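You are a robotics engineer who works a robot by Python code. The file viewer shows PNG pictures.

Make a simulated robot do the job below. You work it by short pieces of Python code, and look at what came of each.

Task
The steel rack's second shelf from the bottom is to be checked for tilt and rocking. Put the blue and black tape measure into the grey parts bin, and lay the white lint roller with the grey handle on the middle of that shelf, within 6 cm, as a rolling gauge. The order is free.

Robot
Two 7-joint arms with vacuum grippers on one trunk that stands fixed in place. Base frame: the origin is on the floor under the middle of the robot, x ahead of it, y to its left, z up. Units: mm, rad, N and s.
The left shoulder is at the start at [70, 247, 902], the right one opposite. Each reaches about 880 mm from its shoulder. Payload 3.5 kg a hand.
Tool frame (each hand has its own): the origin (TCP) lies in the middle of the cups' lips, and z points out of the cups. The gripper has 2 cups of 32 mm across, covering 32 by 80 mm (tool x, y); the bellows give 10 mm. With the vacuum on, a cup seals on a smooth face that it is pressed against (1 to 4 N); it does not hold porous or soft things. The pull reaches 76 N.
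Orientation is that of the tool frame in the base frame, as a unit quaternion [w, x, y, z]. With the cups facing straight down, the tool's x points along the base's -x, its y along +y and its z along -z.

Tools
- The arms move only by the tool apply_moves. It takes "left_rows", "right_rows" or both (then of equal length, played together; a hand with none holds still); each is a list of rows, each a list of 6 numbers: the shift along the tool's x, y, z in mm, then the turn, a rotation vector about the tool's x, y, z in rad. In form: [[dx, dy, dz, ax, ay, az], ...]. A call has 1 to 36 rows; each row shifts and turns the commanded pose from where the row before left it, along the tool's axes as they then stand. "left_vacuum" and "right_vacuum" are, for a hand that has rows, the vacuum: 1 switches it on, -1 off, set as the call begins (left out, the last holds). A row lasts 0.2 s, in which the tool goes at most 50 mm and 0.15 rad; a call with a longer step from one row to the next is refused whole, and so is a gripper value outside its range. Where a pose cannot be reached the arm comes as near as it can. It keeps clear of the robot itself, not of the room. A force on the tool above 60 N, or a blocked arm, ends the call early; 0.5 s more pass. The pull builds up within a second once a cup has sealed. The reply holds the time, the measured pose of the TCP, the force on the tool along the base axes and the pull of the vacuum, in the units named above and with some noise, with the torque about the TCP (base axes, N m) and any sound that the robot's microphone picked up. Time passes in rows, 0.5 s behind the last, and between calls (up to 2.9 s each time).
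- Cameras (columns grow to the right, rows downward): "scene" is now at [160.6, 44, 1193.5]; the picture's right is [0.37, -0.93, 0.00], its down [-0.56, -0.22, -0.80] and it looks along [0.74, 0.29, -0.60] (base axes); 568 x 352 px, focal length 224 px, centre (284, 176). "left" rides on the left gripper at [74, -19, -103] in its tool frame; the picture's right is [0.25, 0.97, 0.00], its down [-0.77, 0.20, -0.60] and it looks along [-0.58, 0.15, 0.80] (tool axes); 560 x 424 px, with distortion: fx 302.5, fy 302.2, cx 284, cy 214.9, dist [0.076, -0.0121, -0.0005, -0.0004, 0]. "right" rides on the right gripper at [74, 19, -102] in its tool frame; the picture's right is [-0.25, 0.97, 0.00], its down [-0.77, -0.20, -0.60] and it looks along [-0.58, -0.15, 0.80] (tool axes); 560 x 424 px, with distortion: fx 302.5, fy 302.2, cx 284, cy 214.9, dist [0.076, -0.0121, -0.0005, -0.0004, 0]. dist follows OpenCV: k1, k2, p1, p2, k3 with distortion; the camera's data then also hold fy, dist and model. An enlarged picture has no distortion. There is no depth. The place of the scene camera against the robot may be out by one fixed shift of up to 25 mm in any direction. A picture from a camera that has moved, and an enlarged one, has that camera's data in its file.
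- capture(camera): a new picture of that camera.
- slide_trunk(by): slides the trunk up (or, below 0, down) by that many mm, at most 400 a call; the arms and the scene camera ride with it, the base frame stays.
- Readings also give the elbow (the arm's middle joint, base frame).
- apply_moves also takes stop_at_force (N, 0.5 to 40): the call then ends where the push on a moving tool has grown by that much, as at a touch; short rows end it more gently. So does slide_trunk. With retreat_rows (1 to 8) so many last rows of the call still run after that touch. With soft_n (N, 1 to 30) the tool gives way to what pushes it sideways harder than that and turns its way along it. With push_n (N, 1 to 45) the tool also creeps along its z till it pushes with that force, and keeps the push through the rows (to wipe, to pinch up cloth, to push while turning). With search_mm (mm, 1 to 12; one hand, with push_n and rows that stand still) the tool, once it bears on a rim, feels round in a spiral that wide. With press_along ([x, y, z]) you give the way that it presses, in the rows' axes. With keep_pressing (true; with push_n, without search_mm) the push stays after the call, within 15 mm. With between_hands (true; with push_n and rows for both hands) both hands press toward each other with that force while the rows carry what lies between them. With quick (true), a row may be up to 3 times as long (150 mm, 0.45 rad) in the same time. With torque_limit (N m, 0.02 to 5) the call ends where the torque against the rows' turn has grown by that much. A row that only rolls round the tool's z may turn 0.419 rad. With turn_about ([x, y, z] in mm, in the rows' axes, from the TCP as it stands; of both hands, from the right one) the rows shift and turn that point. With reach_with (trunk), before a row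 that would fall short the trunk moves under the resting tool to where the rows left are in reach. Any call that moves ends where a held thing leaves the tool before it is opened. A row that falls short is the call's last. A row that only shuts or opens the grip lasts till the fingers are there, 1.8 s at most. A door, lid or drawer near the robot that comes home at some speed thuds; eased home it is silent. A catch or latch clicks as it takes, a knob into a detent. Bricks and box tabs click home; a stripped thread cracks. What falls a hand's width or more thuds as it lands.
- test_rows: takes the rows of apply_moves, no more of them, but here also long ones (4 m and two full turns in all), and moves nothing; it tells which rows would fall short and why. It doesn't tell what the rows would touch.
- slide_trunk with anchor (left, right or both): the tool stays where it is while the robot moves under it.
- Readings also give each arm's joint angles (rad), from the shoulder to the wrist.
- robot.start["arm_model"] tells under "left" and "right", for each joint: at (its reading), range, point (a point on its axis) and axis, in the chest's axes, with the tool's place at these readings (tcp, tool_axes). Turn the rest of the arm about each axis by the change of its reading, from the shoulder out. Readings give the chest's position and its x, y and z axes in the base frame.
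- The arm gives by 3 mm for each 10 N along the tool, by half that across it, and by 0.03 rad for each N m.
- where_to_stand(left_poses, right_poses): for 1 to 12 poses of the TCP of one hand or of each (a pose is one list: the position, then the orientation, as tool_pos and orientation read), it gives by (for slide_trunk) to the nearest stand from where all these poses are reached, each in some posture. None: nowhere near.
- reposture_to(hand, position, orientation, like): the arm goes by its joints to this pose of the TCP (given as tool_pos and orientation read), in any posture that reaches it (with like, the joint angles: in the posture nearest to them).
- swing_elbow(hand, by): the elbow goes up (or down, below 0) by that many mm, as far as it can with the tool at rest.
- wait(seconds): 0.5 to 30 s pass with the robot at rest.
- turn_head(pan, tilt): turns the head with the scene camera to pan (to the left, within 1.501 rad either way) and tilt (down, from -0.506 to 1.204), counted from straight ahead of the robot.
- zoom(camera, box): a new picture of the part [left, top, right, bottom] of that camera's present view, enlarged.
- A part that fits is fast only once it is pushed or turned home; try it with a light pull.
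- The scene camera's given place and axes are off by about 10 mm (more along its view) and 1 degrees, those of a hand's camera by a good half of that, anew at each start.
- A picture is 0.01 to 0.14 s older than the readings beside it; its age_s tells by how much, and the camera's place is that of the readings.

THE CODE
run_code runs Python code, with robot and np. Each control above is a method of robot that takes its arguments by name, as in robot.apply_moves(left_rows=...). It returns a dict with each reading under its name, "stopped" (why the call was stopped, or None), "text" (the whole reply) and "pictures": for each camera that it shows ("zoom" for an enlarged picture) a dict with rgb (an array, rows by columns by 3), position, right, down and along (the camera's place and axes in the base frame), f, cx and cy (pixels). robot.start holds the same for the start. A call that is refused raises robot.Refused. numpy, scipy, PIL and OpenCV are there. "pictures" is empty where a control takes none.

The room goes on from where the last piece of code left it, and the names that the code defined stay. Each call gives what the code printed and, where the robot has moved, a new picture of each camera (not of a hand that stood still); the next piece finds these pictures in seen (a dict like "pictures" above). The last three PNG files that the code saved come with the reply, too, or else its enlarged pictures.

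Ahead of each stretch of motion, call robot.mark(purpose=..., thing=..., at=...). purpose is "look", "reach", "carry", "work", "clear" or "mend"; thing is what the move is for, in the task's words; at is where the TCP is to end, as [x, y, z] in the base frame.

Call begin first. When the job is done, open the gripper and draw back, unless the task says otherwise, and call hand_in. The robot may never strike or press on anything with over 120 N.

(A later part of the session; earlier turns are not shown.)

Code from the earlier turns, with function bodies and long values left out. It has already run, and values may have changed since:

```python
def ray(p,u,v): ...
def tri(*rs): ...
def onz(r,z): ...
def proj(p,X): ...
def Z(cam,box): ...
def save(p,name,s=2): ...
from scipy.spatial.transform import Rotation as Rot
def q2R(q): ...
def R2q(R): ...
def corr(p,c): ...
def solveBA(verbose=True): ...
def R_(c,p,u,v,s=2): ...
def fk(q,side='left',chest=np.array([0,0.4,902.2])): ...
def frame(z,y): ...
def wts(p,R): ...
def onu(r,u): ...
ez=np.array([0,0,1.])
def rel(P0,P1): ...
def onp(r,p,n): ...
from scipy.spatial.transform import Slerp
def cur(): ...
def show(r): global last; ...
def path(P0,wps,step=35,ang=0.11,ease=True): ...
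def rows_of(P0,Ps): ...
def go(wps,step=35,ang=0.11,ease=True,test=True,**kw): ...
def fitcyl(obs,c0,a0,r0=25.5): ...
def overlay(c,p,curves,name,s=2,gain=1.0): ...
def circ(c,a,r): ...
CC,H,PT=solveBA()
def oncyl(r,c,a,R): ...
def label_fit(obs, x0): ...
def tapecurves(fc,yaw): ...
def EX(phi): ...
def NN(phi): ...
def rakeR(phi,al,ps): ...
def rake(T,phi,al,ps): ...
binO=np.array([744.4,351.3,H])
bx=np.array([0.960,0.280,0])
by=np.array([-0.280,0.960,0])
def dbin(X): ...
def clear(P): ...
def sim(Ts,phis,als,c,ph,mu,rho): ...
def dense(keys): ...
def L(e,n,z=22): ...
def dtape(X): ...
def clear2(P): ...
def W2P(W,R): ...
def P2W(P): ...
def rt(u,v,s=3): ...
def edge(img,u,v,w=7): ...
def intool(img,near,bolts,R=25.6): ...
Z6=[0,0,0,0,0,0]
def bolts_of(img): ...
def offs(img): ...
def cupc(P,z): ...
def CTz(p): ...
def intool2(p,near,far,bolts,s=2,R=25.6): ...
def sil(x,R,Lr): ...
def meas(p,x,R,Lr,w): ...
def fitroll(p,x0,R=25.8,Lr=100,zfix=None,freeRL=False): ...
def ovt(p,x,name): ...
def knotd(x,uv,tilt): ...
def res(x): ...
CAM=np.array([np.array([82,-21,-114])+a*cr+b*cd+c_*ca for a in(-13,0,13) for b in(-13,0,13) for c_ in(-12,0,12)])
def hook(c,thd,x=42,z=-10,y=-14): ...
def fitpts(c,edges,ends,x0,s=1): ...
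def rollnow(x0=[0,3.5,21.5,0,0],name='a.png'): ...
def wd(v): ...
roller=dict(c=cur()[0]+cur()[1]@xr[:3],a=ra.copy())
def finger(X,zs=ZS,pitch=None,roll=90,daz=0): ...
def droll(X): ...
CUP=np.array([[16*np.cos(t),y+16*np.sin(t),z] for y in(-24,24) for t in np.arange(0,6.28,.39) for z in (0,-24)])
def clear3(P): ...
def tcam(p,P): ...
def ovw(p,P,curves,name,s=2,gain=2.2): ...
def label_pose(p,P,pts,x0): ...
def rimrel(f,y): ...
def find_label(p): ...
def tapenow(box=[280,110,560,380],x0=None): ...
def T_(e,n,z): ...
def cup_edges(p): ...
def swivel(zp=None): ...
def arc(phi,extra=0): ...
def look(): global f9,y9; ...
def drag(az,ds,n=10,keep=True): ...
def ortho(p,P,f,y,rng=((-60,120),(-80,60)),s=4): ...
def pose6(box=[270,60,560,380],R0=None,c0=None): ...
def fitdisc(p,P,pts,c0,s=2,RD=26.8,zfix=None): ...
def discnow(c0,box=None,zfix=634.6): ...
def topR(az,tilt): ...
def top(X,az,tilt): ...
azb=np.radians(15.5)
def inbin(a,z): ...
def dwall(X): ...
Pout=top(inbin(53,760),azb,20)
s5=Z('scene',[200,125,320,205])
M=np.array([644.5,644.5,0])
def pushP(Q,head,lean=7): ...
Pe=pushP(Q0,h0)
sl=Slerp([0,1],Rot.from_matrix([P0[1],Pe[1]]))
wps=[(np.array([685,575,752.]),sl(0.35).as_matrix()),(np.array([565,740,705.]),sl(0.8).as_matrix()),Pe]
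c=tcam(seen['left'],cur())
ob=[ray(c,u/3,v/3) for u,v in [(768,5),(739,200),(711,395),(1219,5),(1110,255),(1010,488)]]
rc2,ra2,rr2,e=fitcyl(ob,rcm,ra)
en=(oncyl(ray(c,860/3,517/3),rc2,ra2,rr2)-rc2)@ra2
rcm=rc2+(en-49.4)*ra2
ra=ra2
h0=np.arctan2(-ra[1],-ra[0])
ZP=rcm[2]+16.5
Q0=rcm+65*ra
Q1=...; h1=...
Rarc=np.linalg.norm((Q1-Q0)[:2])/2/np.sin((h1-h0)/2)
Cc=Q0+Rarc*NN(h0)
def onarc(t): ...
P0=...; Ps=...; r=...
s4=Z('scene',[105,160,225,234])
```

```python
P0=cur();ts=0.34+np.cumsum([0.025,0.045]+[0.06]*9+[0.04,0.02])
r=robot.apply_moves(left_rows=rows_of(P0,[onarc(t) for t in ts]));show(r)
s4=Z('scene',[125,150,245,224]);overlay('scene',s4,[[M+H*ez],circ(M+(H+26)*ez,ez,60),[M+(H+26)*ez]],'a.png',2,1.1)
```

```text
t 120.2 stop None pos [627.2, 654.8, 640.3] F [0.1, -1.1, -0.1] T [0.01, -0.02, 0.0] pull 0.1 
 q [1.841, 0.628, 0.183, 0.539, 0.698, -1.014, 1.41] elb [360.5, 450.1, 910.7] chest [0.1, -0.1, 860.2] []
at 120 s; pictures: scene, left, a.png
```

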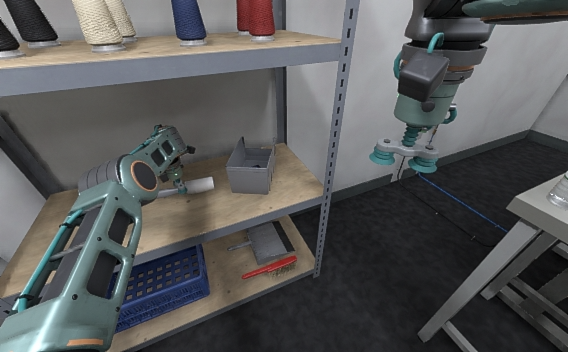

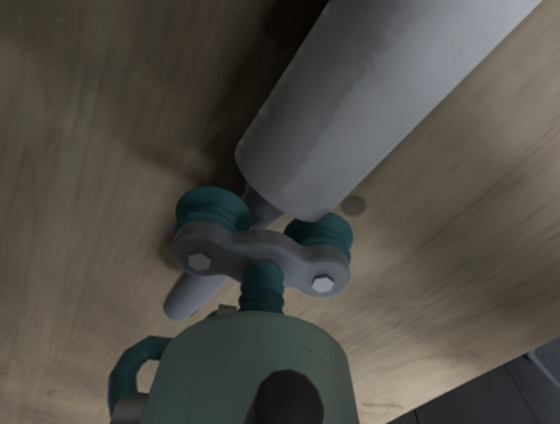

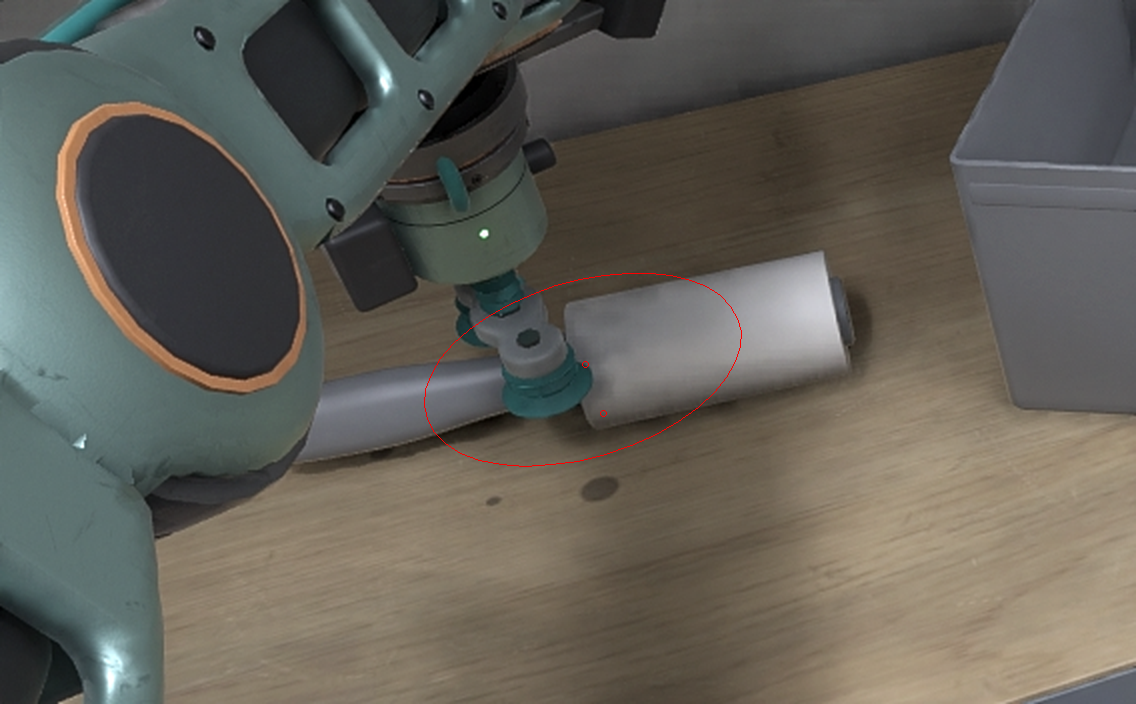

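```python
P0=cur();back=EX(np.radians(140));Pe=pushP([410,525,715.],np.radians(-50),25)
robot.mark(purpose='clear',thing='white lint roller with the grey handle',at=[float(x) for x in Pe[0]])
Ps=[(P0[0]+a*back+b*ez,P0[1]) for a,b in ((3,1),(7,7),(9,22))]
sl=Slerp([0,1],Rot.from_matrix([P0[1],Pe[1]]))
Ps+=path(Ps[-1],[(np.array([590,640,688.]),sl(0.2).as_matrix()),Pe],40,0.1)
rows=rows_of(P0,Ps);t=robot.test_rows(left_rows=rows)['text'];print(t)
if 'every row' in t:
    show(robot.apply_moves(left_rows=rows,left_vacuum=-1))
    s6=Z('scene',[125,130,295,235]);overlay('scene',s6,[[M+(H+26)*ez],circ(M+(H+26)*ez,ez,60),[binO+a*bx+b*by+123*ez for a,b in [(0,0),(232,0),(232,149),(0,149),(0,0)]]],'a.png',2,1.1)
```

```text
every row is in reach
t 123.8 stop None pos [409.4, 524.8, 716.3] F [-0.1, 0.0, 0.6] T [0.03, -0.03, -0.01] pull 0.1 
 q [2.566, 0.037, -0.904, 2.225, -0.445, -0.028, 1.656] elb [277.5, 282.2, 1148.4] chest [-0.1, -0.0, 860.5] []
at 124 s; pictures: scene, left, a.png
```

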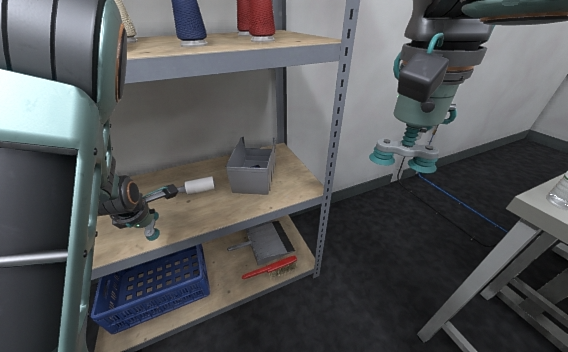

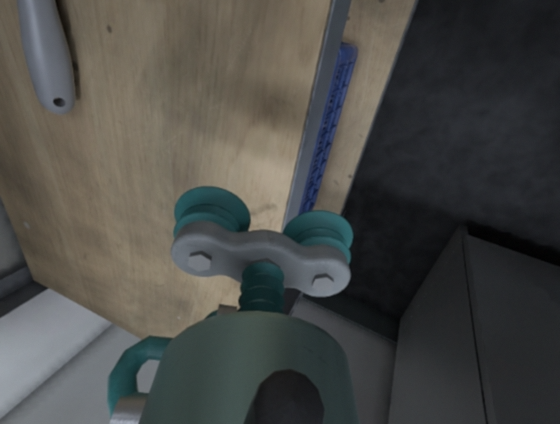

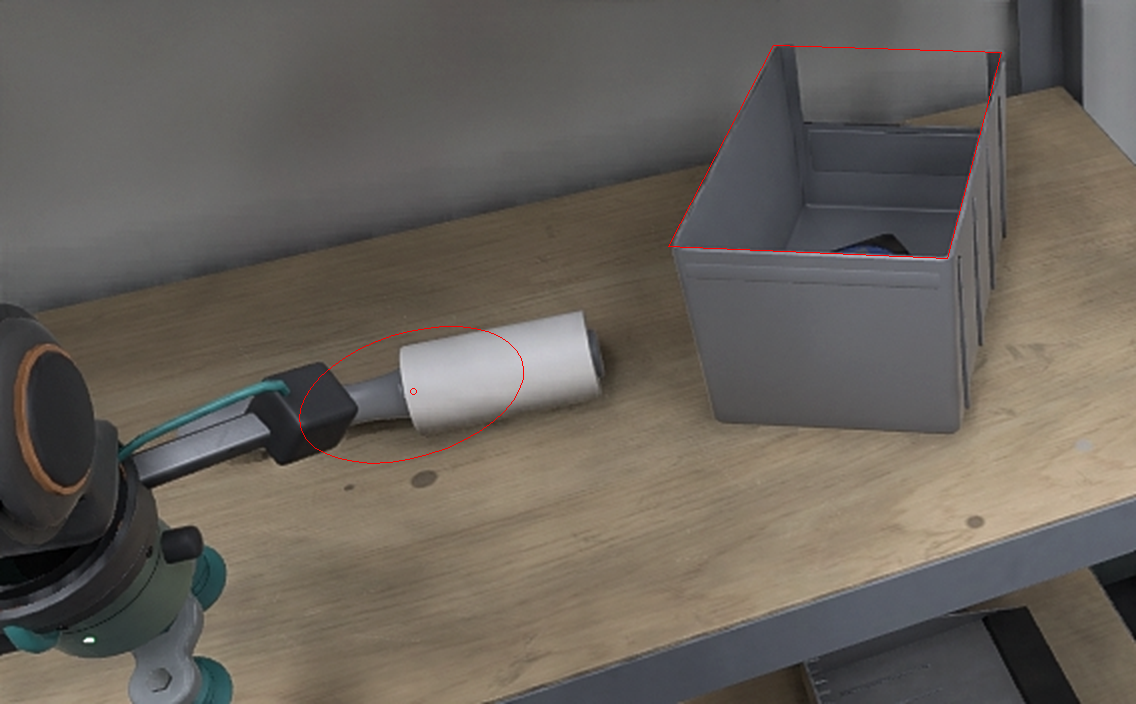

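```python
cap=onz(R_('scene',s6,602,352),H+26);tip=onz(ray(tcam(seen['left'],cur()),60,112),H+26);jn=onz(R_('scene',s6,408,391),H+26)
mid=(cap+tip)/2;print(cap,tip,np.linalg.norm(cap-tip),mid,np.linalg.norm((mid-M)[:2]),'roll centre',np.linalg.norm(((cap+jn)/2-M)[:2]))
```

```text
[711.92  564.999 624.33 ] [562.738 735.778 624.33 ] 226.7610573675956 [637.329 650.388 624.33 ] 9.278869434321486 roll centre 50.56381153318422
at 124 s; pictures: none, as the robot has not moved
```

Request:
hand_in()

```text
Handed in.
```

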